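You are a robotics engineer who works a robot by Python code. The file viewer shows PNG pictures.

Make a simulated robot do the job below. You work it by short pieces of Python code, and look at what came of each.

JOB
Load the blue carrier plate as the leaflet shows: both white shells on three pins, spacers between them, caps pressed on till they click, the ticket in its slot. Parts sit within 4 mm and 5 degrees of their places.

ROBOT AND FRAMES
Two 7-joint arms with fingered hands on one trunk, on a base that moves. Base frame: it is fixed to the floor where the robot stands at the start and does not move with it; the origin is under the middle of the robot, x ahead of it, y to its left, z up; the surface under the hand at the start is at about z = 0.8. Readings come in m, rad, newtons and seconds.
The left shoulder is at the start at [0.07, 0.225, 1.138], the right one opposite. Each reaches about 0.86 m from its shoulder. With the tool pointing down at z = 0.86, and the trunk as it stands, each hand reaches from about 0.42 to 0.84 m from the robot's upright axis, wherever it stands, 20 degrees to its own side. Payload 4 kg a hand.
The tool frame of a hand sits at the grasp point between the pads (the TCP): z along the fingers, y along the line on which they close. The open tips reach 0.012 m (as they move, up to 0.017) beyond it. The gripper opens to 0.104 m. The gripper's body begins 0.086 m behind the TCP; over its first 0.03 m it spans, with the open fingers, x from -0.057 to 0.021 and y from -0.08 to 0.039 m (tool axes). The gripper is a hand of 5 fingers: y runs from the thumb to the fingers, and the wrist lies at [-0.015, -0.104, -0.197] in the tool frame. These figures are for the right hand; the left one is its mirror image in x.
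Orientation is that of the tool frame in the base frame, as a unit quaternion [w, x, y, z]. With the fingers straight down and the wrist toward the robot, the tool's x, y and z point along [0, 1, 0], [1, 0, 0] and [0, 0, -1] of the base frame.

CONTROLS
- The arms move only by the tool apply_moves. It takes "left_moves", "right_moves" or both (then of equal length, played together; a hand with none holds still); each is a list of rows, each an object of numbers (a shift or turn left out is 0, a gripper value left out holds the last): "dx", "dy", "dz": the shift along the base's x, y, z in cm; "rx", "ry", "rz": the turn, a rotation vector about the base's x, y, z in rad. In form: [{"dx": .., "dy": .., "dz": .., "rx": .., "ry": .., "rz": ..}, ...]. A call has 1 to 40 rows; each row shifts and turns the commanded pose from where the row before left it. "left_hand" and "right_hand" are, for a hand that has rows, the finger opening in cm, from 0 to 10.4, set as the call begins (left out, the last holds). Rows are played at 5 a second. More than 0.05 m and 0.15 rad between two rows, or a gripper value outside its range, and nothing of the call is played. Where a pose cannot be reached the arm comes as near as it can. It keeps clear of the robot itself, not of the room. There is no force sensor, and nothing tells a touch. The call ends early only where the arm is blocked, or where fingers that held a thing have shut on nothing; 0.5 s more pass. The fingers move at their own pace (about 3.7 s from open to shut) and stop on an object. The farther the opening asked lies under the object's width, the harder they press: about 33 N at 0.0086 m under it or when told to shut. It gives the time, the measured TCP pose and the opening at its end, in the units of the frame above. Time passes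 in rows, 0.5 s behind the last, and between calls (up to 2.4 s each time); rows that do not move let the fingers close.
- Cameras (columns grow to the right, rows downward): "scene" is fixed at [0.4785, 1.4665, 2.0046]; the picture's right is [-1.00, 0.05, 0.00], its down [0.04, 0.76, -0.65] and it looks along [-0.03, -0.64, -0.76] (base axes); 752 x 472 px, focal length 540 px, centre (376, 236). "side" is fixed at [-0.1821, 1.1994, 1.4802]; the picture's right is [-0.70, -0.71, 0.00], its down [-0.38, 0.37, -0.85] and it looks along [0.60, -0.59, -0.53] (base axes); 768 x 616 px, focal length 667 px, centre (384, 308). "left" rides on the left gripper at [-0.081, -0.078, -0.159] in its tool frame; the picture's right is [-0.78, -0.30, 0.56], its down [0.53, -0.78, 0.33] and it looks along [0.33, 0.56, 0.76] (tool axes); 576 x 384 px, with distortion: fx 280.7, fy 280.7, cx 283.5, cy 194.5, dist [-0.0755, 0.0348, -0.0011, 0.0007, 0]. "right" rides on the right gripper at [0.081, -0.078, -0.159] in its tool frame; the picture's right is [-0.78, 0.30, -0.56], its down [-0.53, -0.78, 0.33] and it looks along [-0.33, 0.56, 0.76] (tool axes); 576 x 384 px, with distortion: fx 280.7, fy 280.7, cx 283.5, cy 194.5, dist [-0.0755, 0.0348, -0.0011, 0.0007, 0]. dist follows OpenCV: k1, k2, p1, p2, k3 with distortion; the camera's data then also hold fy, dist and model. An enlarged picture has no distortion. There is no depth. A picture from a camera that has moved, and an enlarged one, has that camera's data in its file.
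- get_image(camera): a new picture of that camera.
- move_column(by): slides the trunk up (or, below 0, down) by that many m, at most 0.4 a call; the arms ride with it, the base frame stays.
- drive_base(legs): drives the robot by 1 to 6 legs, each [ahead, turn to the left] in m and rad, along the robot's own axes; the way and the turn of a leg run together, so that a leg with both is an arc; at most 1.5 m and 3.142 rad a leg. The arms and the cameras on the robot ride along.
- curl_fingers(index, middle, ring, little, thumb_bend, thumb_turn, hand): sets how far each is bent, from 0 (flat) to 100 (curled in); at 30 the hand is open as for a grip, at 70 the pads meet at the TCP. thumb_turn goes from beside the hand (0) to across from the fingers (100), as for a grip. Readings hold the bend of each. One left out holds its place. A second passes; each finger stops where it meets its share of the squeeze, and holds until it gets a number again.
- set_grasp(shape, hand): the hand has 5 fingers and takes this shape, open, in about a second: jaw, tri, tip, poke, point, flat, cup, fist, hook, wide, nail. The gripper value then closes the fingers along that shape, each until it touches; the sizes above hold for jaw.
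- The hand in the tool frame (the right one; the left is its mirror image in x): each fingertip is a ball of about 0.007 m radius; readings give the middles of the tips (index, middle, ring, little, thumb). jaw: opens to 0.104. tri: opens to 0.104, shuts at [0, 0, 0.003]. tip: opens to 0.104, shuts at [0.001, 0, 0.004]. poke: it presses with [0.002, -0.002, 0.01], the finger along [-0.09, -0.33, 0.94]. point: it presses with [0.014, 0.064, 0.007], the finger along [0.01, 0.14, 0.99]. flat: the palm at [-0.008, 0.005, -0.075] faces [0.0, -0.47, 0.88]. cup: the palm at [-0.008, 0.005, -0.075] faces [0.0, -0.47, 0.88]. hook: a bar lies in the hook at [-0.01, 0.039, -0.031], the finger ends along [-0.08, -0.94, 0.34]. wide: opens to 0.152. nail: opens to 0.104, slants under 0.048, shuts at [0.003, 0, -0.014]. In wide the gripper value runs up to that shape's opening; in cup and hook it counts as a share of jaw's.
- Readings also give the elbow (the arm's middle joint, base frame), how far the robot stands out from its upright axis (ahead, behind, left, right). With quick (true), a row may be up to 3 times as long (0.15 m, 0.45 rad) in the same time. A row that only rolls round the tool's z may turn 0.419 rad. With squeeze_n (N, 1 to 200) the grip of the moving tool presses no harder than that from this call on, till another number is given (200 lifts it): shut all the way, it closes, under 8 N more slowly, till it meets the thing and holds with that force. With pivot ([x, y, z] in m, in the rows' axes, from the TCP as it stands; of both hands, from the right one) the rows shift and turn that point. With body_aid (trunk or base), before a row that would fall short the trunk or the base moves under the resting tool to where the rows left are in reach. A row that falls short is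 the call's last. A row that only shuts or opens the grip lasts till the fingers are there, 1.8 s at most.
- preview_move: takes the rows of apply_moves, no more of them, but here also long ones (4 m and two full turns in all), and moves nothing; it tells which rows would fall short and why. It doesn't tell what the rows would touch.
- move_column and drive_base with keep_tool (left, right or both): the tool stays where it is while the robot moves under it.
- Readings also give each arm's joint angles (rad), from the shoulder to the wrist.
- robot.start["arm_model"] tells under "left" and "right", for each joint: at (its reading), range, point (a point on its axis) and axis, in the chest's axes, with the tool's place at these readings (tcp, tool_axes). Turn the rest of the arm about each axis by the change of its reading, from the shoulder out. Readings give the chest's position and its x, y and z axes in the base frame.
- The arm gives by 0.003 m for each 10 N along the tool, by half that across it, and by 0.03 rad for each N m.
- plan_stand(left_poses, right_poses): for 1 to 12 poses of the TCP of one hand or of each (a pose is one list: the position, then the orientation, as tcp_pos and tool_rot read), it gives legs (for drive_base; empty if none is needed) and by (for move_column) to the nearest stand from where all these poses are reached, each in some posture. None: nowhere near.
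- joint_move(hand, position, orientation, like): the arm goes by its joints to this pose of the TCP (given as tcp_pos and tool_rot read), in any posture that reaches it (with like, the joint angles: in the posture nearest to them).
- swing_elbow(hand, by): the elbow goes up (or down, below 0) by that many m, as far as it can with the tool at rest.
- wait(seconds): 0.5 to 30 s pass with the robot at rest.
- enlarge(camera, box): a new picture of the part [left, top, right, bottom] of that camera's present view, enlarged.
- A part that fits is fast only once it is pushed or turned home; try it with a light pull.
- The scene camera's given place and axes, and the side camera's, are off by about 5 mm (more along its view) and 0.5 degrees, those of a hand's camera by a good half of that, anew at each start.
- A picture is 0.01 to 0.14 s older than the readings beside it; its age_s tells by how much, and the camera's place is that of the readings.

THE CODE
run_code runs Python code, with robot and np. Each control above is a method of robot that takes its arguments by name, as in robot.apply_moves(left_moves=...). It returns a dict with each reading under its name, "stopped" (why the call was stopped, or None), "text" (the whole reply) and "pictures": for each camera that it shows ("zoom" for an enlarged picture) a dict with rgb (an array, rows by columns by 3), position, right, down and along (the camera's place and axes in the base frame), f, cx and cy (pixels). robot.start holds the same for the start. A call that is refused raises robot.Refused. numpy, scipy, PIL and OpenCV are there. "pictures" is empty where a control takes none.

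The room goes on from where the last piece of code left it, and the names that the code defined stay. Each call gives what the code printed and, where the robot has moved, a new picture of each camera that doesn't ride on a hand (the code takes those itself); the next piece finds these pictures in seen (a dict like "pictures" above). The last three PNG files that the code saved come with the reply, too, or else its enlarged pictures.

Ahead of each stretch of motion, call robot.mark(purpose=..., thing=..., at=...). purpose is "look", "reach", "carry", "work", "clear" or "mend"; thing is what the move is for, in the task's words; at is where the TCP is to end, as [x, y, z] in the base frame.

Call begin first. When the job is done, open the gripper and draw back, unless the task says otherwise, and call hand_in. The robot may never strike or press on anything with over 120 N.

Request:
begin()

```text
The code runs in /workdir/runs/start0.
time: 0.0
left_tcp_pos: [0.3313, 0.5137, 1.0444]
left_tool_rot: [0.0, 0.707, 0.707, 0.0]
left_gripper_width: 0.1037
left_shape: jaw
left_bend: [30.0, 30.0, 30.0, 30.0, 30.0, 97.0]
left_fingertips: [[-0.0062, 0.0582, 0.0029], [0.0108, 0.0586, 0.0036], [0.0273, 0.0598, 0.0], [0.043, 0.0573, -0.0192], [-0.0005, -0.0593, 0.0017]]
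left_joint angles: [-0.161, 1.031, 1.096, 2.087, 1.344, -1.927, 0.028]
left_elbow: [0.0539, 0.5159, 0.9841]
right_tcp_pos: [0.5079, 0.0347, 1.1456]
right_tool_rot: [0.0, 0.707, 0.708, 0.0]
right_gripper_width: 0.1036
right_shape: jaw
right_bend: [30.0, 30.0, 30.0, 30.0, 30.0, 97.0]
right_fingertips: [[0.0066, 0.0576, 0.0029], [-0.0109, 0.0586, 0.0035], [-0.0283, 0.0592, 0.0002], [-0.043, 0.0565, -0.0183], [-0.0008, -0.0593, 0.0021]]
right_joint angles: [1.848, 0.194, -1.246, 1.662, -1.922, 1.836, -1.782]
right_elbow: [0.3815, -0.2708, 1.2355]
trunk travel left (down, up): [-0.633, 0.307]
robot x, y, heading: [-0.001, 0.0032, -0.001]
stands out: [0.584, 0.27, 0.589, 0.334]
chest position: [-0.0005, -0.0001, 1.1378]
chest axes: [[1.0, 0.0, -0.0001], [0.0, 1.0, -0.0002], [0.0001, 0.0002, 1.0]]
at 0 s; pictures: scene, side
```

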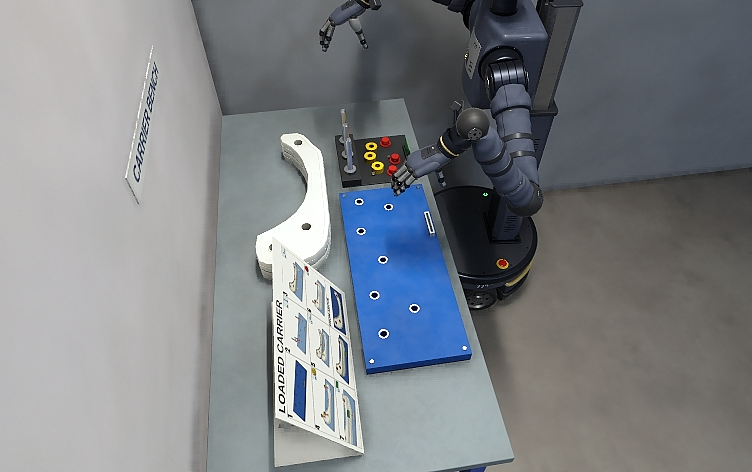

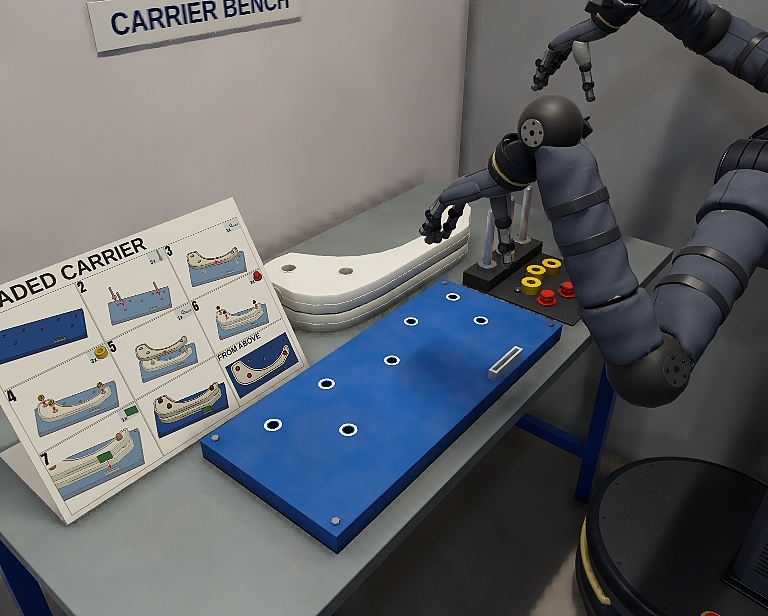

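```python
from PIL import Image
import cv2
def save(p,name):
    Image.fromarray(p['rgb']).save(name)
def zoom(cam,box,name):
    r=robot.enlarge(camera=cam,box=box)
    p=r['pictures']['zoom']; save(p,name); return p
p=zoom('side',[0,190,320,530],'z1.png'); print(p['rgb'].shape,{k:v for k,v in p.items() if k!='rgb'})
p=zoom('side',[150,200,310,410],'z2.png')
p=zoom('side',[0,330,240,520],'z3.png')
print(robot.start.keys())
print(robot.start['arm_model'])
```

```text
(616, 768, 3) {'position': array([-0.1821,  1.1994,  1.4802]), 'right': array([-0.7016, -0.7126,  0.    ]), 'down': array([-0.3779,  0.3721, -0.8478]), 'along': array([ 0.6041, -0.5948, -0.5303]), 'f': 1208.9, 'cx': 695.7, 'cy': 213.8, 'age_s': 0.036}
dict_keys(['stopped', 'text', 'time', 'left_tcp_pos', 'left_tool_rot', 'left_gripper_width', 'left_shape', 'left_bend', 'left_fingertips', 'left_joint angles', 'left_elbow', 'right_tcp_pos', 'right_tool_rot', 'right_gripper_width', 'right_shape', 'right_bend', 'right_fingertips', 'right_joint angles', 'right_elbow', 'trunk travel left (down, up)', 'robot x, y, heading', 'stands out', 'chest position', 'chest axes', 'pictures', 'arm_model'])
{'left': {'at': [-0.15987, 1.03149, 1.09572, 2.08689, 1.34338, -1.92649, 0.02793], 'range': [[-1.15192, 2.96706], [-0.40143, 2.56563], [-2.56563, 2.56563], [0.03491, 2.51327], [-2.86234, 2.86234], [-2.00713, 2.00713], [-3.00197, 3.00197]], 'point': [[0.0698, 0.1548, 0.0001], [0.0698, 0.2248, 0.0001], [0.0618, 0.3097, -0.05], [0.0543, 0.5171, -0.1535], [0.112, 0.5339, -0.0721], [0.2256, 0.5283, 0.1055], [0.2587, 0.5283, 0.0615]], 'axis': [[0.0, -1.0, -0.0002], [0.9873, 0.0, -0.159], [0.0817, -0.8582, 0.5068], [0.8155, -0.2348, -0.529], [-0.5387, 0.0265, -0.8421], [-0.0224, -0.9996, -0.0171], [-0.602, -0.0001, 0.7985]], 'slides':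 [False, False, False, False, False, False, False], 'tcp': [0.33, 0.5134, -0.0918], 'tool_axes': [[0.0001, 1.0, 0.0002], [1.0, -0.0001, 0.0002], [0.0002, 0.0002, -1.0]]}, 'right': {'at': [1.8483, 0.19408, -1.24634, 1.66086, -1.92073, 1.83644, -1.78111], 'range': [[-1.15192, 2.96706], [-0.40143, 2.56563], [-2.56563, 2.56563], [0.03491, 2.51327], [-2.86234, 2.86234], [-2.00713, 2.00713], [-3.00197, 3.00197]], 'point': [[0.0698, -0.1552, 0.0], [0.0698, -0.2252, 0.0], [0.1633, -0.2443, 0.0267], [0.383, -0.2703, 0.0959], [0.4023, -0.1789, 0.1348], [0.403, 0.02, 0.2046], [0.4361, 0.02, 0.1607]], 'axis': [[0.0, -1.0, -0.0002], [0.2741, 0.0002, -0.9617], [0.9436, -0.193, 0.2689], [-0.3189, -0.3129, 0.8946], [0.0033, 0.9435, 0.3312], [-0.781, 0.2093, -0.5885], [0.6018, 0.0, -0.7986]], 'slides': [False, False, False, False, False, False, False], 'tcp': [0.5074, 0.035, 0.0073], 'tool_axes': [[0.0004, 1.0, 0.0003], [1.0, -0.0004, 0.0], [0.0, 0.0003, -1.0]]}}
at 0 s; pictures: z1.png, z2.png, z3.png
```

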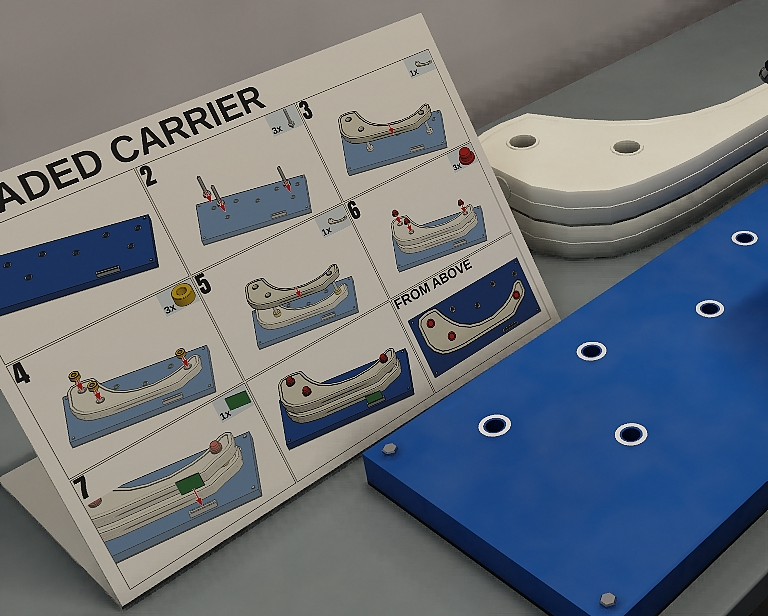

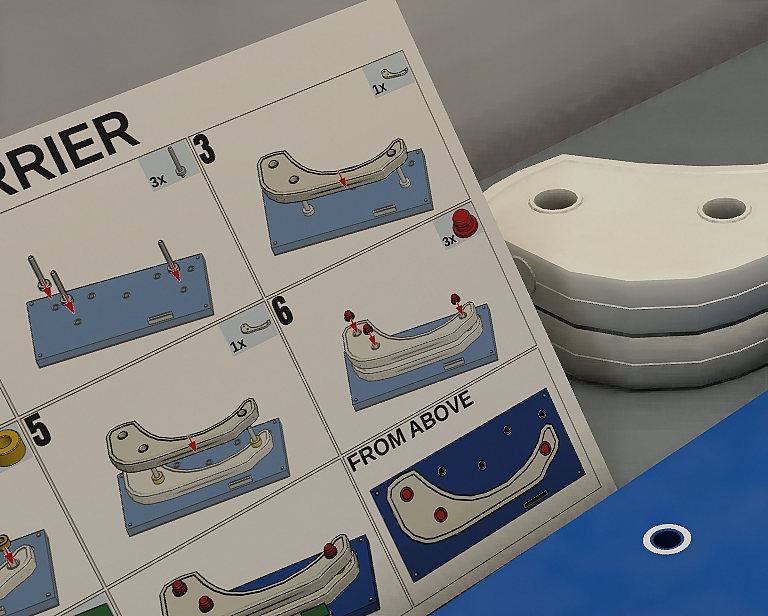

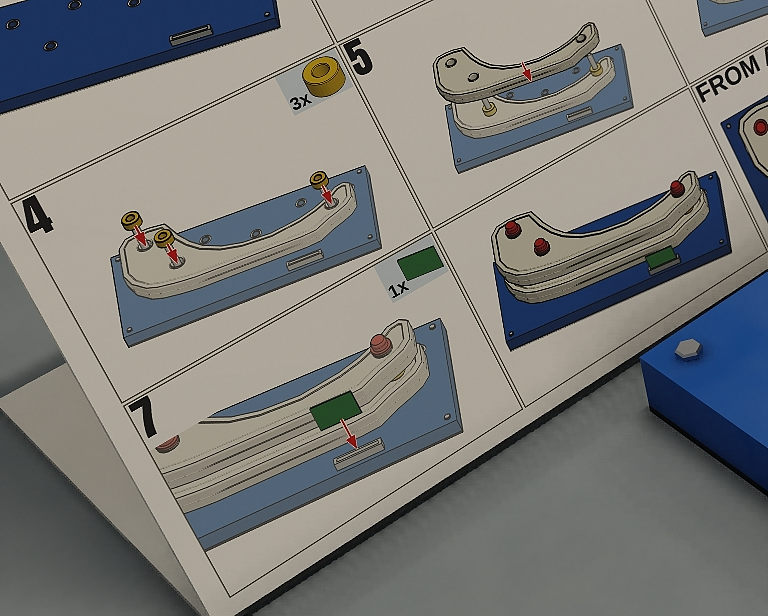

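```python
p=zoom('side',[100,265,190,337],'z1.png')
p=zoom('side',[210,325,310,405],'z2.png')
p=zoom('side',[450,170,610,330],'z3.png')
```

```text
at 0 s; pictures: z1.png, z2.png, z3.png
```

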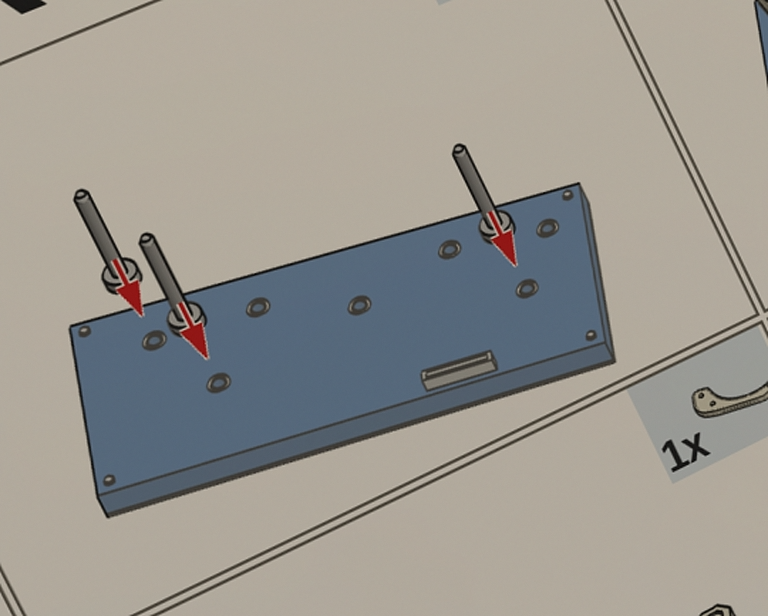

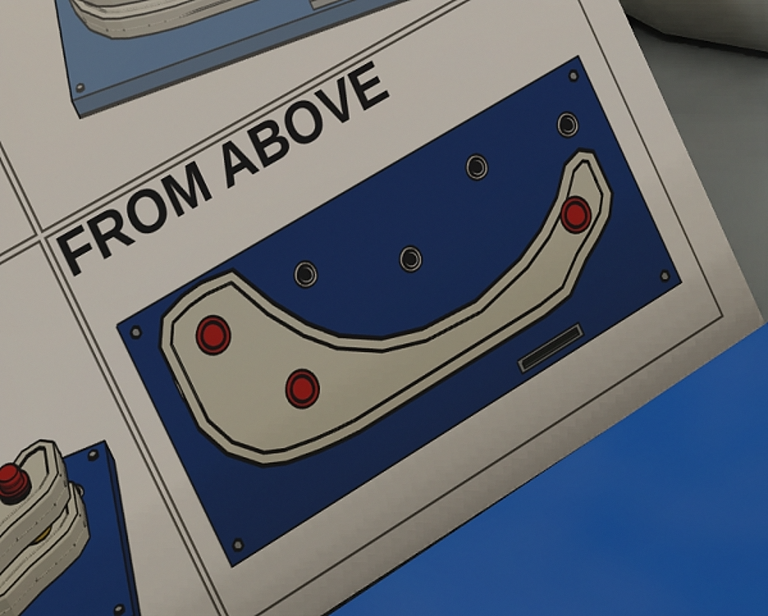

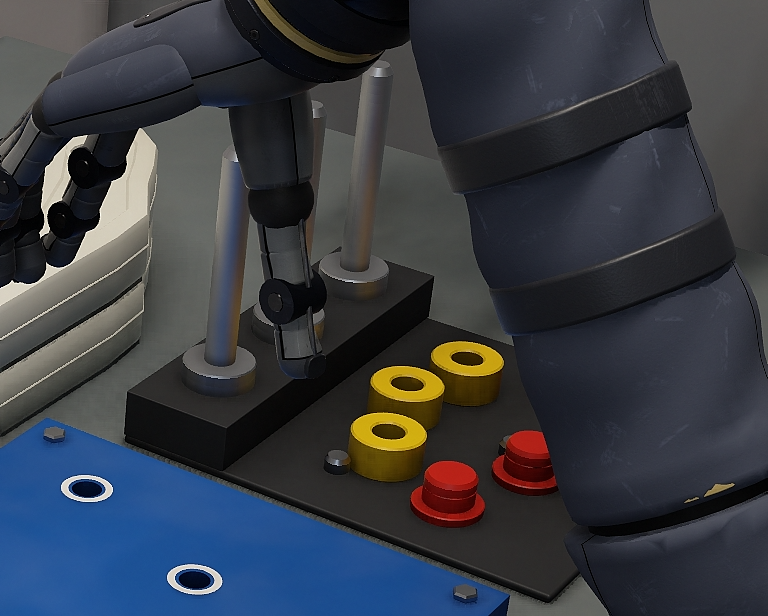

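```python
p=zoom('scene',[310,100,450,195],'z1.png')
p=zoom('scene',[220,120,420,290],'z2.png')
p=zoom('scene',[300,175,500,385],'z3.png')
```

```text
at 0 s; pictures: z1.png, z2.png, z3.png
```

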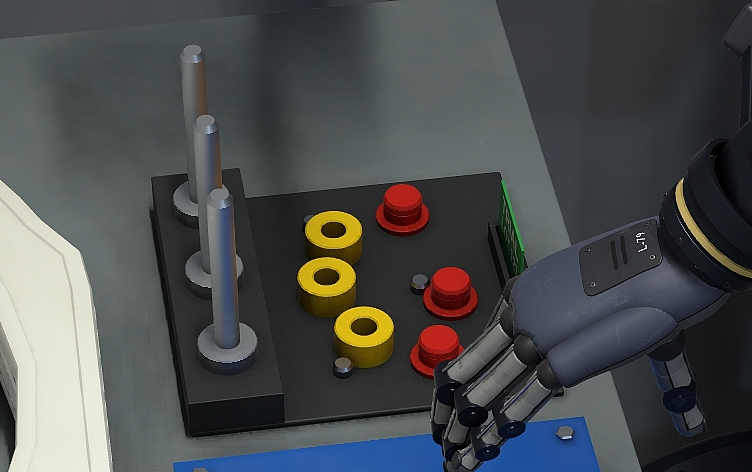

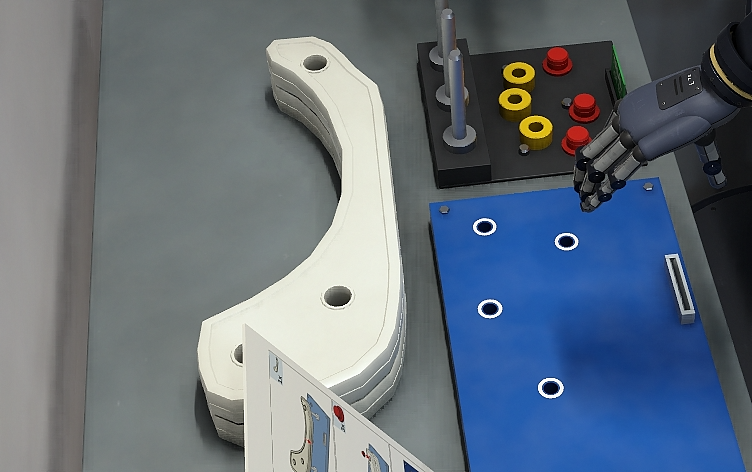

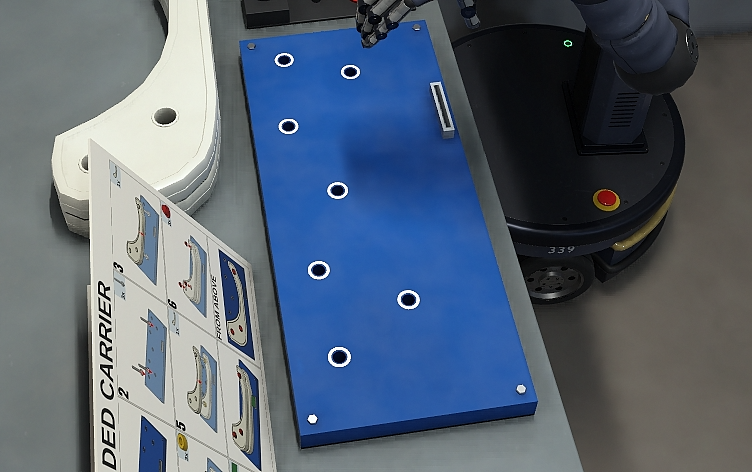

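```python
def img(cam,name=None):
    r=robot.get_image(camera=cam); p=r['pictures'][cam]
    if name: save(p,name)
    return p
pl=img('left','l.png'); pr=img('right','r.png')
for p in (pl,pr): print({k:v for k,v in p.items() if k!='rgb'})
```

```text
{'position': array([0.2522, 0.4321, 1.2046]), 'right': array([-0.2967, -0.7763, -0.5561]), 'down': array([-0.7761,  0.5354, -0.3332]), 'along': array([ 0.5564,  0.3327, -0.7614]), 'f': 280.7, 'cx': 283.5, 'cy': 194.5, 'fy': 280.7, 'dist': array([-0.0755,  0.0348, -0.0011,  0.0007,  0.    ]), 'model': 'radial', 'age_s': 0.044}
{'position': array([0.4289, 0.1157, 1.3051]), 'right': array([ 0.2958, -0.776 ,  0.5572]), 'down': array([-0.7775, -0.5344, -0.3315]), 'along': array([ 0.555 , -0.3351, -0.7614]), 'f': 280.7, 'cx': 283.5, 'cy': 194.5, 'fy': 280.7, 'dist': array([-0.0755,  0.0348, -0.0011,  0.0007,  0.    ]), 'model': 'radial', 'age_s': 0.051}
at 0 s; pictures: l.png, r.png
```

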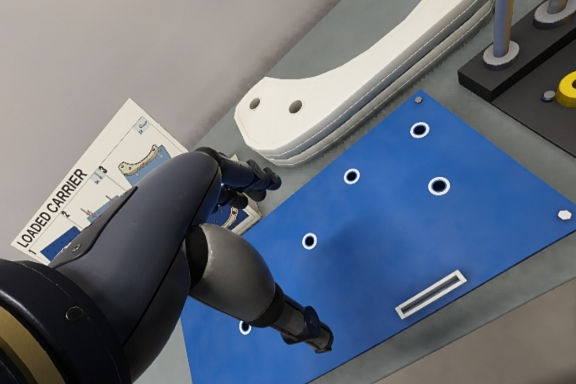

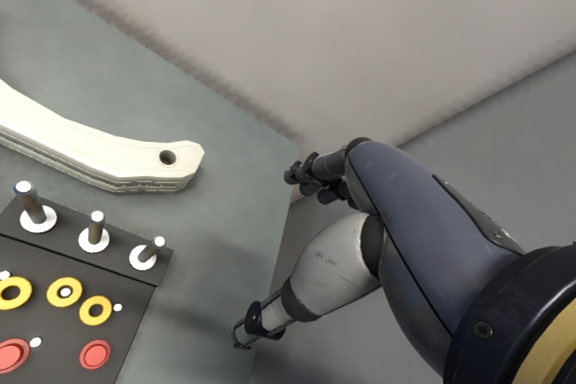

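```python
zr1=zoom('right',[0,170,200,384],'z1.png')
zr2=zoom('right',[0,60,230,230],'z2.png')
zl1=zoom('left',[380,0,576,160],'z3.png')
for p in (zr1,zr2,zl1): print(p['rgb'].shape,{k:v for k,v in p.items() if k!='rgb'})
```

```text
(384, 576, 3) {'position': array([0.4289, 0.1157, 1.3051]), 'right': array([ 0.2958, -0.776 ,  0.5572]), 'down': array([-0.7775, -0.5344, -0.3315]), 'along': array([ 0.555 , -0.3351, -0.7614]), 'f': 482.2, 'cx': 525.9, 'cy': 43.2, 'age_s': 0.051}
(384, 576, 3) {'position': array([0.4289, 0.1157, 1.3051]), 'right': array([ 0.2958, -0.776 ,  0.5572]), 'down': array([-0.7775, -0.5344, -0.3315]), 'along': array([ 0.555 , -0.3351, -0.7614]), 'f': 609.2, 'cx': 664.5, 'cy': 302.7, 'age_s': 0.051}
(384, 576, 3) {'position': array([0.2522, 0.4321, 1.2046]), 'right': array([-0.2967, -0.7763, -0.5561]), 'down': array([-0.7761,  0.5354, -0.3332]), 'along': array([ 0.5564,  0.3327, -0.7614]), 'f': 644.9, 'cx': -127.6, 'cy': 463.8, 'age_s': 0.044}
at 0 s; pictures: z1.png, z2.png, z3.png
```

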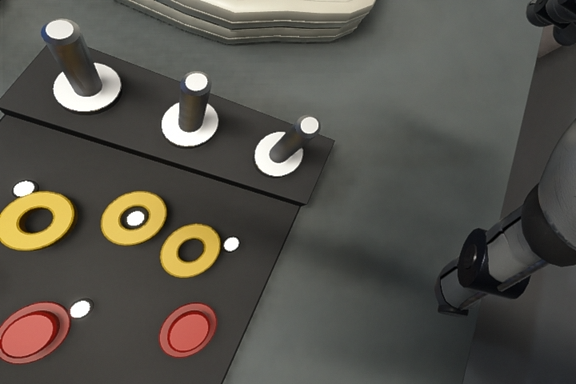

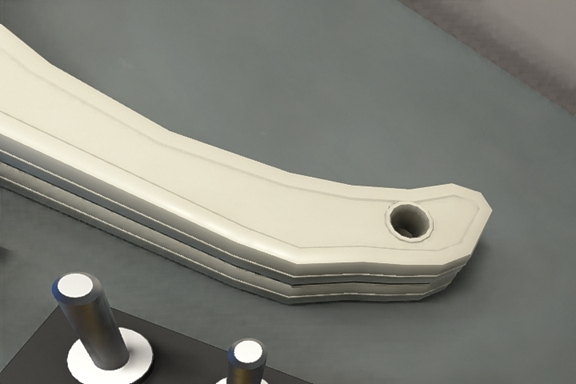

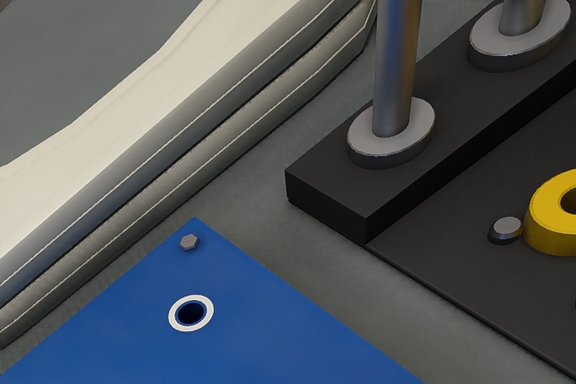

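```python
from scipy.spatial.transform import Rotation as Rot
from scipy.optimize import least_squares
np.set_printoptions(precision=4,suppress=True,linewidth=160)
def Rc(p): return np.array([p['right'],p['down'],p['along']]).T
def norm_xy(p,uv):
    uv=np.atleast_2d(np.array(uv,float))
    if 'dist' in p and p.get('dist') is not None:
        K=np.array([[p['f'],0,p['cx']],[0,p.get('fy',p['f']),p['cy']],[0,0,1]])
        return cv2.undistortPointsIter(uv.reshape(-1,1,2),K,np.array(p['dist'],float),None,None,(3,50,1e-9)).reshape(-1,2)
    return (uv-[p['cx'],p['cy']])/p['f']
def ray(p,uv):
    n=norm_xy(p,uv)[0]; d=Rc(p)@np.array([n[0],n[1],1]); return np.array(p['position']),d/np.linalg.norm(d)
def proj(p,X):
    X=np.atleast_2d(np.array(X,float)); c=(X-p['position'])@Rc(p)
    if 'dist' in p and p.get('dist') is not None:
        K=np.array([[p['f'],0,p['cx']],[0,p.get('fy',p['f']),p['cy']],[0,0,1]])
        return cv2.projectPoints(c,np.zeros(3),np.zeros(3),K,np.array(p['dist'],float))[0].reshape(-1,2).squeeze()
    return (c[:,:2]/c[:,2:]*p['f']+[p['cx'],p['cy']]).squeeze()
def tri(obs):
    A=np.zeros((3,3));b=np.zeros(3);R=[ray(p,uv) for p,uv in obs]
    for o,d in R:
        M=np.eye(3)-np.outer(d,d);A+=M;b+=M@o
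    X=np.linalg.solve(A,b)
    return X,np.array([np.linalg.norm(np.cross(X-o,d)) for o,d in R])
def onz(p,uv,z):
    o,d=ray(p,uv); return o+d*(z-o[2])/d[2]
S0=robot.start['pictures']['scene']; D0=robot.start['pictures']['side']
H={'h1':[(384,333.5),(273.5,425),None],'h2':[(414.5,308.5),(348.5,430),None],'h3':[(374.5,295),(326,384),None],'h4':[(383,259.5),(391.5,360),(309.5,241)],
'h5':[(361,231),(411,321.5),(351.5,176.5)],'h6':[(359,201.5),(452.5,297),(419.5,130)],'h7':[(388.5,207),(481,321),(439,186)]}
for k,(a,b,c) in H.items():
    print(k,tri([(S0,a),(D0,b)]), tri([(S0,a),(D0,b),(pl,c)]) if c else '')
```

```text
h1 (array([0.4253, 0.8118, 0.8526]), array([0.0062, 0.0062])) 
h2 (array([0.3449, 0.744 , 0.8518]), array([0.0059, 0.0059])) 
h3 (array([0.4432, 0.7003, 0.8533]), array([0.0068, 0.0068])) 
h4 (array([0.4152, 0.5885, 0.8547]), array([0.0067, 0.0067])) (array([0.4182, 0.5799, 0.8457]), array([0.007 , 0.0087, 0.0031]))
h5 (array([0.471 , 0.4844, 0.854 ]), array([0.007, 0.007])) (array([0.4722, 0.4786, 0.8482]), array([0.0067, 0.0083, 0.0028]))
h6 (array([0.4735, 0.3711, 0.8548]), array([0.0074, 0.0074])) (array([0.4733, 0.368 , 0.8516]), array([0.0074, 0.008 , 0.0027]))
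h7 (array([0.3882, 0.3953, 0.8528]), array([0.0071, 0.0071])) (array([0.3891, 0.3925, 0.8507]), array([0.0068, 0.0076, 0.001 ]))
at 0 s; pictures: none, as the robot has not moved
```

```python
SIZE={'scene':(752,472),'side':(768,616),'left':(576,384),'right':(576,384)}
def zuv(cam,uv,mag=6):
    W,Hh=SIZE[cam]; w=W/mag;h=Hh/mag
    l=min(max(uv[0]-w/2,0),W-w); t=min(max(uv[1]-h/2,0),Hh-h)
    r=robot.enlarge(camera=cam,box=[int(round(l)),int(round(t)),int(round(l+w)),int(round(t+h))])
    p=r['pictures']['zoom']; p['cam']=cam; return p
def xfer(p0,uv,p1):
    o,d=ray(p0,uv); return proj(p1,o+d)
def ring(p,uv,dbg=False):
    im=p['rgb'].astype(float); r=cv2.GaussianBlur(im[...,0],(0,0),0.8)
    u,v=int(uv[0]),int(uv[1]); R=60
    sub=r[max(v-R,0):v+R,max(u-R,0):u+R]
    th=(np.percentile(sub,98.5)+np.percentile(sub,30))/2
    m=(r>th).astype(np.uint8)
    cs,_=cv2.findContours(m,cv2.RETR_EXTERNAL,cv2.CHAIN_APPROX_NONE)
    best=None
    for c in cs:
        if len(c)<40: continue
        e=cv2.fitEllipse(c); d=np.hypot(e[0][0]-uv[0],e[0][1]-uv[1])
        if best is None or d<best[0]: best=(d,e)
    return np.array(best[1][0]),best[1]
OBS=[]  # (name, cam, picmeta, uv, sigma_px, view id)
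def meta(p): return {k:v for k,v in p.items() if k!='rgb'}
def add(name,p,uv,sig=1.0,view=0): OBS.append((name,p['cam'],meta(p),np.array(uv,float),sig,view))
for k,(a,b,c) in H.items():
    for cam,p0,uv in (('scene',S0,a),('side',D0,b),('left',pl,c)):
        if uv is None: continue
        z=zuv(cam,uv,6 if cam!='left' else 4); g=xfer(p0,uv,z); c_,e=ring(z,g)
        print(k,cam,c_-g,np.round(e[1],1)); add(k,z,c_)
zs=zuv('scene',(372,150),5); save(zs,'z1.png')
zd=zuv('side',(525,250),5); save(zd,'z2.png')
zl=zuv('left',(520,60),3); save(zl,'z3.png')
```

```text
h1 scene [-2.4494  1.3643] [53.1 60. ]
h1 side [-3.1124 -1.1684] [ 70.3 107. ]
h2 scene [-0.7699 -1.5781] [49.3 58.3]
h2 side [-1.3509 -2.1045] [ 72.4 106.4]
h3 scene [-0.2132  0.4435] [47.9 57.5]
h3 side [ 2.6253 -1.5156] [60.7 97.5]
h4 scene [-0.7697  0.9784] [42.7 54.2]
h4 side [1.3781 1.8387] [55.1 92.7]
h4 left [-0.5173  0.1816] [54.3 63.9]
h5 scene [-0.0815  0.879 ] [39.4 51.8]
h5 side [-0.4754 -0.8807] [46.1 84.8]
h5 left [ 0.2876 -1.296 ] [54.3 64.9]
h6 scene [0.3642 0.7548] [35.8 49.4]
h6 side [ 1.5107 -1.0229] [40.8 80.5]
h6 left [ 0.3474 -0.3525] [56.8 76.8]
h7 scene [ 0.1251 -0.449 ] [36.7 50.2]
h7 side [-1.6325 -3.2657] [45.5 85.8]
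h7 left [-0.0959 -0.2361] [69.6 85.8]
at 0 s; pictures: z1.png, z2.png, z3.png
```

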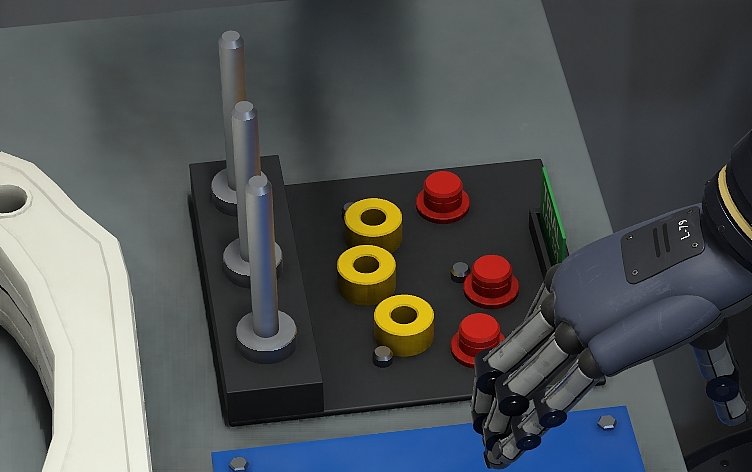

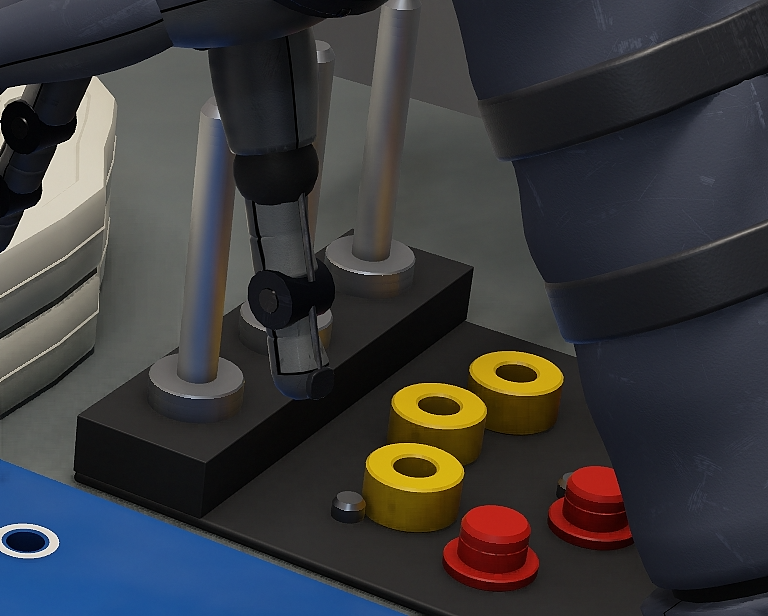

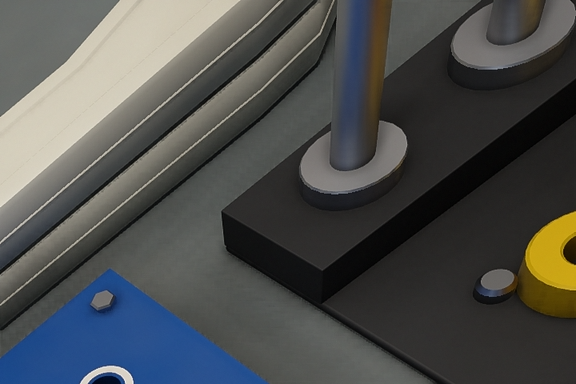

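```python
zr1['cam']='right'; zr2['cam']='right'; zl1['cam']='left'
for n,uv in dict(p1t=(259,181.5),p2t=(244.5,107),p3t=(231.5,36),s1=(404,315),s2=(366.5,264.5),s3=(373,217),c1=(478.5,329),c2=(491.5,270),c3=(443,184.5),peg1=(382.5,353.5),peg2=(459.5,269),
  bA=(222.5,391.5),bB=(322,383),bC=(280,155.5),bD=(190,163.5),boltR1=(238,463),boltR2=(607.5,422)).items(): add(n,zs,uv,1.5)
for n,uv in dict(s1=(414,467),s2=(439,405.5),s3=(516,373),c1=(495,523),peg1=(348,500),bA=(77.5,415.5),bB=(206.5,463),bC=(473.5,267)).items(): add(n,zd,uv,1.5)
for n,uv in dict(peg1=(497.5,279),bA=(222,212),bB=(325,270),boltR1=(103,299)).items(): add(n,zl,uv,1.5)
for n,uv in dict(p1t=(60,29.5),p2t=(196,81.5),p3t=(309.5,125.5),s1=(36,220.5),s2=(134,218),s3=(191,250),c2=(29,332),c3=(188,330.5),peg1=(23.5,189),peg2=(80.5,309),bC=(335,140.5),bB=(0,108)).items():
    if n not in('bC','bB'): add(n,zr1,uv,1.0)
add('bD',zr1,(335,140.5),1.5); add('bC',zr1,(305,205),1.5)
add('shC',zr2,(409,221),1.0)
a=zuv('scene',(305,160),5); save(a,'z1.png')
b=zuv('scene',(295,237),5); save(b,'z2.png')
c=zuv('side',(325,290),5); save(c,'z3.png')
```

```text
at 0 s; pictures: z1.png, z2.png, z3.png
```

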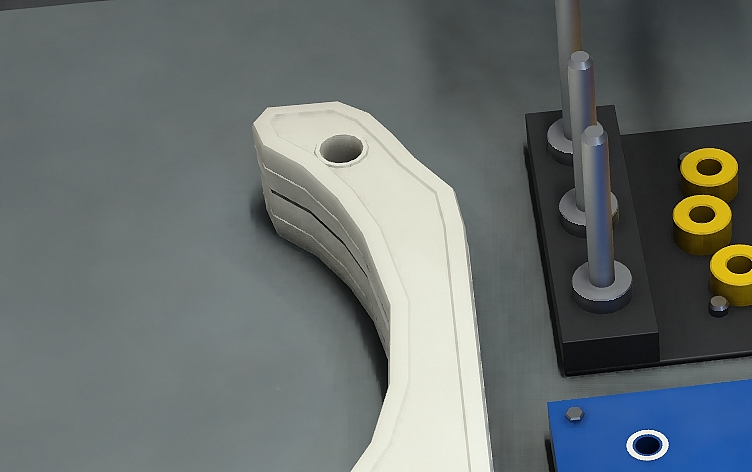

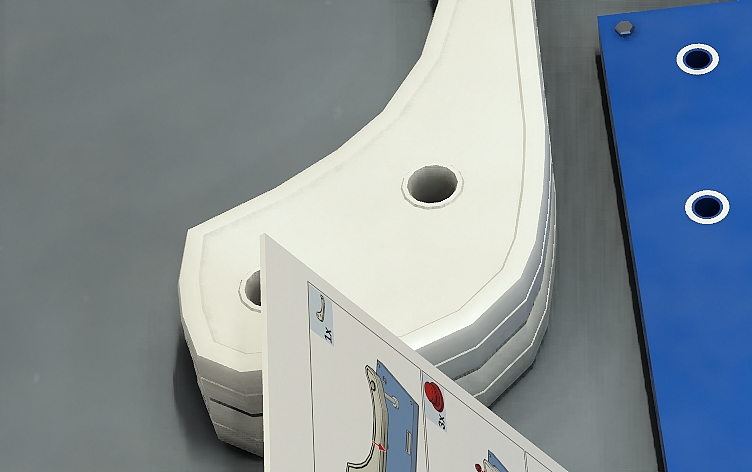

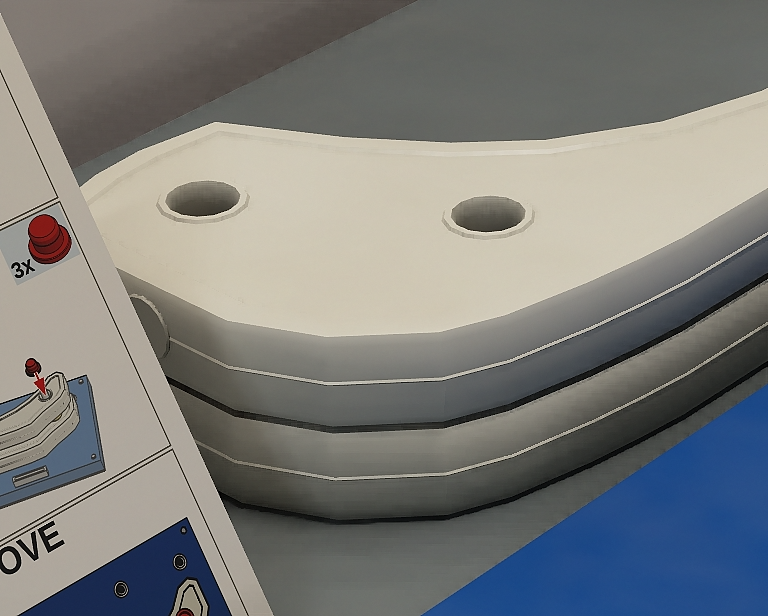

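```python
d=zuv('left',(295,115),3.2); save(d,'z1.png')
e=zuv('left',(480,265),2.6); save(e,'z2.png')
f=zuv('side',(520,350),6); save(f,'z3.png')
```

```text
at 0 s; pictures: z1.png, z2.png, z3.png
```

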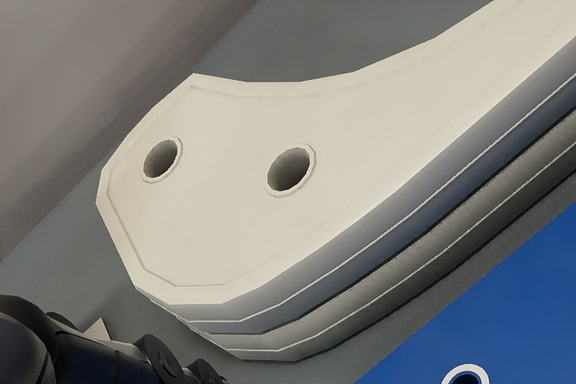

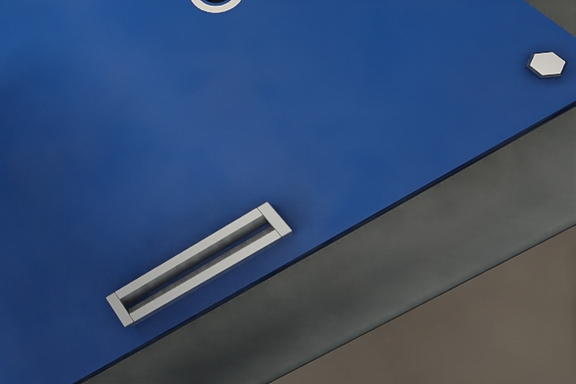

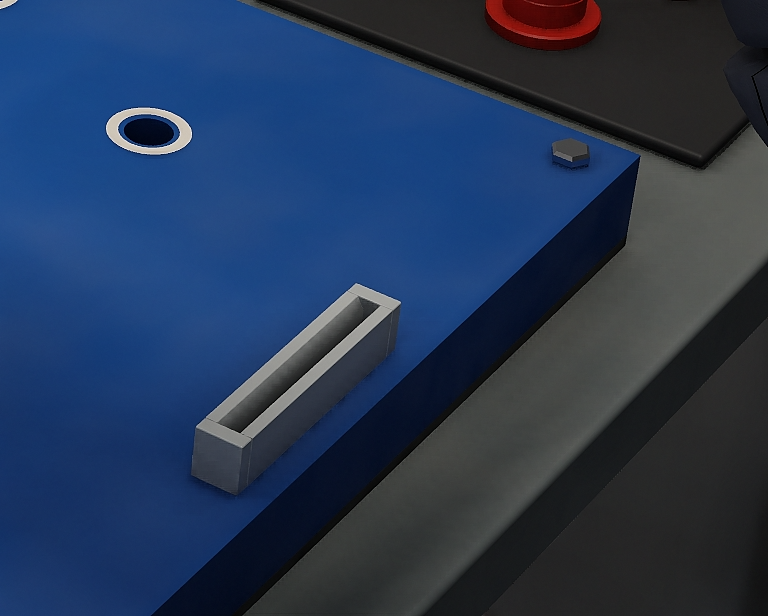

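```python
add('shC',a,(341.5,149.5),1.5); add('shB',b,(432.5,184.5),1.5); add('shB',c,(488,214),1.5); add('shA',c,(203,199),1.5)
add('shA',d,(161,158.5),1.2); add('shB',d,(289.5,169),1.2)
add('shK',d,(194,73),2); add('shK',c,(216,122.5),2); add('shK',b,(188.5,229.5),2)
add('boltR2',e,(548,63.5),1.2); add('boltR2',f,(571,147),1.5)
for n,u1,u2 in (('slA',(106,297),(195.5,427)),('slB',(125,326.5),(243,448)),('slC',(292,232),(401.5,302.5)),('slD',(268,202),(356.5,284))):
    add(n,e,u1,1.2); add(n,f,u2,1.5)
CAMS=['scene','side','left','right']
PRI={'scene':[.005,.005,.008]+[np.radians(.5)]*3,'side':[.005,.005,.008]+[np.radians(.5)]*3,'left':[.002,.002,.003]+[np.radians(.25)]*3,'right':[.002,.002,.003]+[np.radians(.25)]*3}
CAL={c:np.zeros(6) for c in CAMS}
def corr(p,cam=None,cal=None):
    cam=cam or p['cam']; x=(cal or CAL)[cam]; R=Rc(p)
    U,_,Vt=np.linalg.svd(R); R=U@Vt
    R2=R@Rot.from_rotvec(x[3:]).as_matrix(); q=dict(p)
    q['position']=np.array(p['position'])+R@x[:3]; q['right'],q['down'],q['along']=R2.T; return q
KNOWN={}   # name -> (xyz, sigma)
LEVEL=[['h1','h2','h3','h4','h5','h6','h7'],['p1t','p2t','p3t'],['s1','s2','s3'],['c1','c2','c3'],['bA','bB','bC','bD'],['shA','shB','shC'],['slA','slB','slC','slD']]
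PT={}
def bundle(verbose=True):
    names=sorted({o[0] for o in OBS}); names=[n for n in names if sum(o[0]==n for o in OBS)>1 or n in KNOWN]
    obs=[o for o in OBS if o[0] in names]
    views=sorted({(o[1],o[5]) for o in obs if o[1] in('left','right')})
    X0=[KNOWN[n][0] if n in KNOWN else (PT[n] if n in PT else tri([(corr(o[2],o[1]),o[3]) for o in obs if o[0]==n])[0]) for n in names]
    x0=np.r_[np.concatenate([CAL[c] for c in CAMS]),np.zeros(6*len(views)),np.ravel(X0)]
    nv=24+6*len(views)
    def res(x,detail=False):
        cal={c:x[6*i:6*i+6] for i,c in enumerate(CAMS)}; P=dict(zip(names,x[nv:].reshape(-1,3))); r=[]
        V=dict(zip(views,x[24:nv].reshape(-1,6)))
        cache={}
        for n,cam,m,uv,s,vw in obs:
            key=(cam,vw)
            if key not in cache:
                q=corr(m,cam,{cam:cal[cam]+V.get(key,0)}); cache[key]=(q['position'],Rc(q))
            o,R=cache[key]; cc=(P[n]-o)@R
            r.append((cc[:2]/cc[2]*m['f']+[m['cx'],m['cy']]-uv)/s)
        if detail: return r,cal,P
        r=list(np.ravel(r))
        for c in CAMS: r+=list(cal[c]/PRI[c])
        for v in V.values(): r+=list(v/([.0003]*3+[.001]*3))
        for L in LEVEL:
            zz=np.array([P[n][2] for n in L if n in P])
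            if len(zz): r+=list((zz-zz.mean())/.0002)
        for n,(X,s) in KNOWN.items():
            if n in P: r+=list((P[n]-X)/s)
        return np.array(r)
    s=least_squares(res,x0,loss='soft_l1',f_scale=2,x_scale=1e-3)
    r,cal,P=res(s.x,True); CAL.update(cal); PT.update(P)
    cov=np.linalg.pinv(s.jac.T@s.jac); sd=np.sqrt(np.diag(cov))
    if verbose:
        for i,c in enumerate(CAMS): print(c,cal[c][:3]*1000,np.degrees(cal[c][3:]),'sd',sd[6*i:6*i+3]*1000)
        for i,n in enumerate(names): print(n,P[n],np.round(sd[nv+3*i:nv+3*i+3]*1000,1))
    for o,rr in zip(obs,r):
        if np.linalg.norm(rr)>2: print('res',o[0],o[1],o[5],rr*o[4])
bundle()
for A,B in (('h1','h2'),('h1','h7'),('h2','h7'),('shA','shB'),('shA','shC'),('shB','shC')):
    v=PT[B]-PT[A]; print(A,B,np.linalg.norm(v),np.degrees(np.arctan2(v[1],v[0])))
```

```text
scene [-2.4551  3.1727 -1.841 ] [-0.47   -0.2864 -0.2454] sd [3.8978 3.8721 5.8493]
side [1.9989 1.2523 4.5519] [-0.2847  0.0073 -0.0535] sd [2.9838 2.942  4.4453]
left [-0.3788 -0.26   -2.7705] [ 0.0082 -0.0173 -0.0869] sd [1.7038 1.6537 2.1607]
right [-0.4142  0.1175  1.02  ] [-0.0057  0.1246  0.1403] sd [1.7914 1.7246 2.3248]
bA [0.5334 0.2716 0.8302] [2.5 2.2 3. ]
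bB [0.4735 0.265  0.8302] [2.3 2.2 3. ]
bC [0.4968 0.0481 0.8303] [2.5 2.7 3. ]
bD [0.5565 0.0535 0.8303] [2.6 2.8 3. ]
boltR1 [0.5262 0.3369 0.8352] [2.4 2.1 3.1]
boltR2 [0.3022 0.3128 0.8362] [2.  2.  2.9]
c1 [0.3737 0.215  0.8246] [2.2 2.5 3. ]
c2 [0.3628 0.1607 0.8245] [2.2 2.4 3. ]
c3 [0.3889 0.0764 0.8246] [2.3 2.6 3. ]
h1 [0.4341 0.8099 0.8325] [2.4 2.5 2.8]
h2 [0.3521 0.7405 0.8325] [2.2 2.3 2.8]
h3 [0.4516 0.696  0.8325] [2.3 2.2 2.8]
h4 [0.4237 0.5823 0.8325] [2.1 2.  2.8]
h5 [0.4804 0.4779 0.8325] [2.2 1.9 2.8]
h6 [0.4829 0.3625 0.8325] [2.2 1.9 2.8]
h7 [0.3966 0.3882 0.8325] [2.  1.8 2.8]
p1t [0.5076 0.2295 0.9612] [2.2 2.1 2.5]
p2t [0.5153 0.1602 0.9612] [2.2 2.1 2.5]
p3t [0.5228 0.0902 0.9612] [2.3 2.3 2.5]
peg1 [0.4349 0.2218 0.8122] [2.2 2.3 3. ]
peg2 [0.3809 0.145  0.8117] [2.3 2.4 3.3]
s1 [0.4203 0.2006 0.8243] [2.2 2.3 2.9]
s2 [0.4422 0.1521 0.8243] [2.3 2.4 2.9]
s3 [0.4362 0.106  0.8243] [2.3 2.5 2.9]
shA [0.7135 0.5624 0.8797] [2.9 2.2 2.8]
shB [0.6304 0.4944 0.8796] [2.5 2.  2.8]
shC [0.6693 0.1425 0.8797] [2.8 2.5 2.8]
shK [0.7611 0.5196 0.8783] [3.  2.4 3. ]
slA [0.2879 0.5077 0.8477] [2.  1.8 2.7]
slB [0.2741 0.5061 0.8477] [2.  1.8 2.7]
slC [0.2827 0.4254 0.8477] [2.  1.8 2.7]
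slD [0.2965 0.4266 0.8477] [2.  1.8 2.7]
res bA scene 0 [3.4521 1.2645]
h1 h2 0.10741856634852572 -139.77215712895924
h1 h7 0.4232980155380573 -95.08929866271703
h2 h7 0.3550501739592814 -82.8060906767188
shA shB 0.10736542271614354 -140.72415958717787
shA shC 0.4221821892220575 -96.01759124937779
shB shC 0.3540261813244172 -83.69925682902633
at 0 s; pictures: none, as the robot has not moved
```

```python
def ortho(p,z,xr,yr,res=0.001,cam=None,grid=0.05):
    q=corr(p,cam); xs=np.arange(xr[1],xr[0],-res); ys=np.arange(yr[1],yr[0],-res)
    Y,X=np.meshgrid(ys,xs); P=np.c_[X.ravel(),Y.ravel(),np.full(X.size,z)]
    uv=proj(q,P).reshape(X.shape+(2,)).astype(np.float32)
    im=cv2.remap(np.ascontiguousarray(p['rgb']),uv[...,0],uv[...,1],cv2.INTER_LINEAR)
    if grid:
        for x in np.arange(np.ceil(xr[0]/grid)*grid,xr[1],grid):
            r=int(round((xr[1]-x)/res)); cv2.line(im,(0,r),(im.shape[1],r),(255,120,0),1); cv2.putText(im,'%.3g'%x,(2,r-2),0,0.4,(255,255,0))
        for y in np.arange(np.ceil(yr[0]/grid)*grid,yr[1],grid):
            c_=int(round((yr[1]-y)/res)); cv2.line(im,(c_,0),(c_,im.shape[0]),(255,120,0),1); cv2.putText(im,'%.3g'%y,(c_+2,12),0,0.4,(255,255,0))
    return im
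zsh=zuv('scene',(300,205),2.7)
Image.fromarray(ortho(zsh,0.879,(0.52,0.82),(0.05,0.66),0.0005)).save('z1.png')
S0['cam']='scene';D0['cam']='side'
Image.fromarray(ortho(S0,0.80,(0.0,1.0),(-0.3,1.3),0.0015,grid=0.1)).save('z2.png')
def circ(c,r,n=48,R=np.eye(3)):
    t=np.linspace(0,2*np.pi,n); return np.array(c)+np.c_[r*np.cos(t),r*np.sin(t),0*t]@R.T
def draw(p,curves,name=None,col=(0,255,0),k=1):
    im=np.ascontiguousarray(p['rgb'].copy()); q=corr(p)
    if k!=1: im=cv2.resize(im,None,fx=k,fy=k,interpolation=cv2.INTER_CUBIC)
    for C in curves:
        uv=(np.atleast_2d(proj(q,C))+0.5)*k-0.5
        if len(uv)==1: cv2.drawMarker(im,tuple(int(round(x)) for x in uv[0]),col,0,8,1)
        else: cv2.polylines(im,[np.round(uv*16).astype(np.int32)],False,col,1,cv2.LINE_AA,4)
    if name: Image.fromarray(im).save(name)
    return im
C=[]
for n in('p1t','p2t','p3t'):
    x,y,z=PT[n]; C+=[circ((x,y,z),.005),circ((x,y,z-.004),.0075),circ((x,y,.8403),.018),circ((x,y,.8403),.0075),circ((x,y,.8303),.018)]
for n in('s1','s2','s3'):
    x,y,z=PT[n]; C+=[circ((x,y,z),.008),circ((x,y,z),.018),circ((x,y,z-.02),.018)]
for n in('c1','c2','c3'):
    x,y,z=PT[n]; C+=[circ((x,y,z),.012),circ((x,y,z-.017),.017),circ((x,y,z-.02),.017)]
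C+=[circ(PT['h6'],.0075),circ(PT['h6'],.013)]
draw(zd,C,'z3.png',k=2);
```

```text
at 0 s; pictures: z1.png, z2.png, z3.png
```

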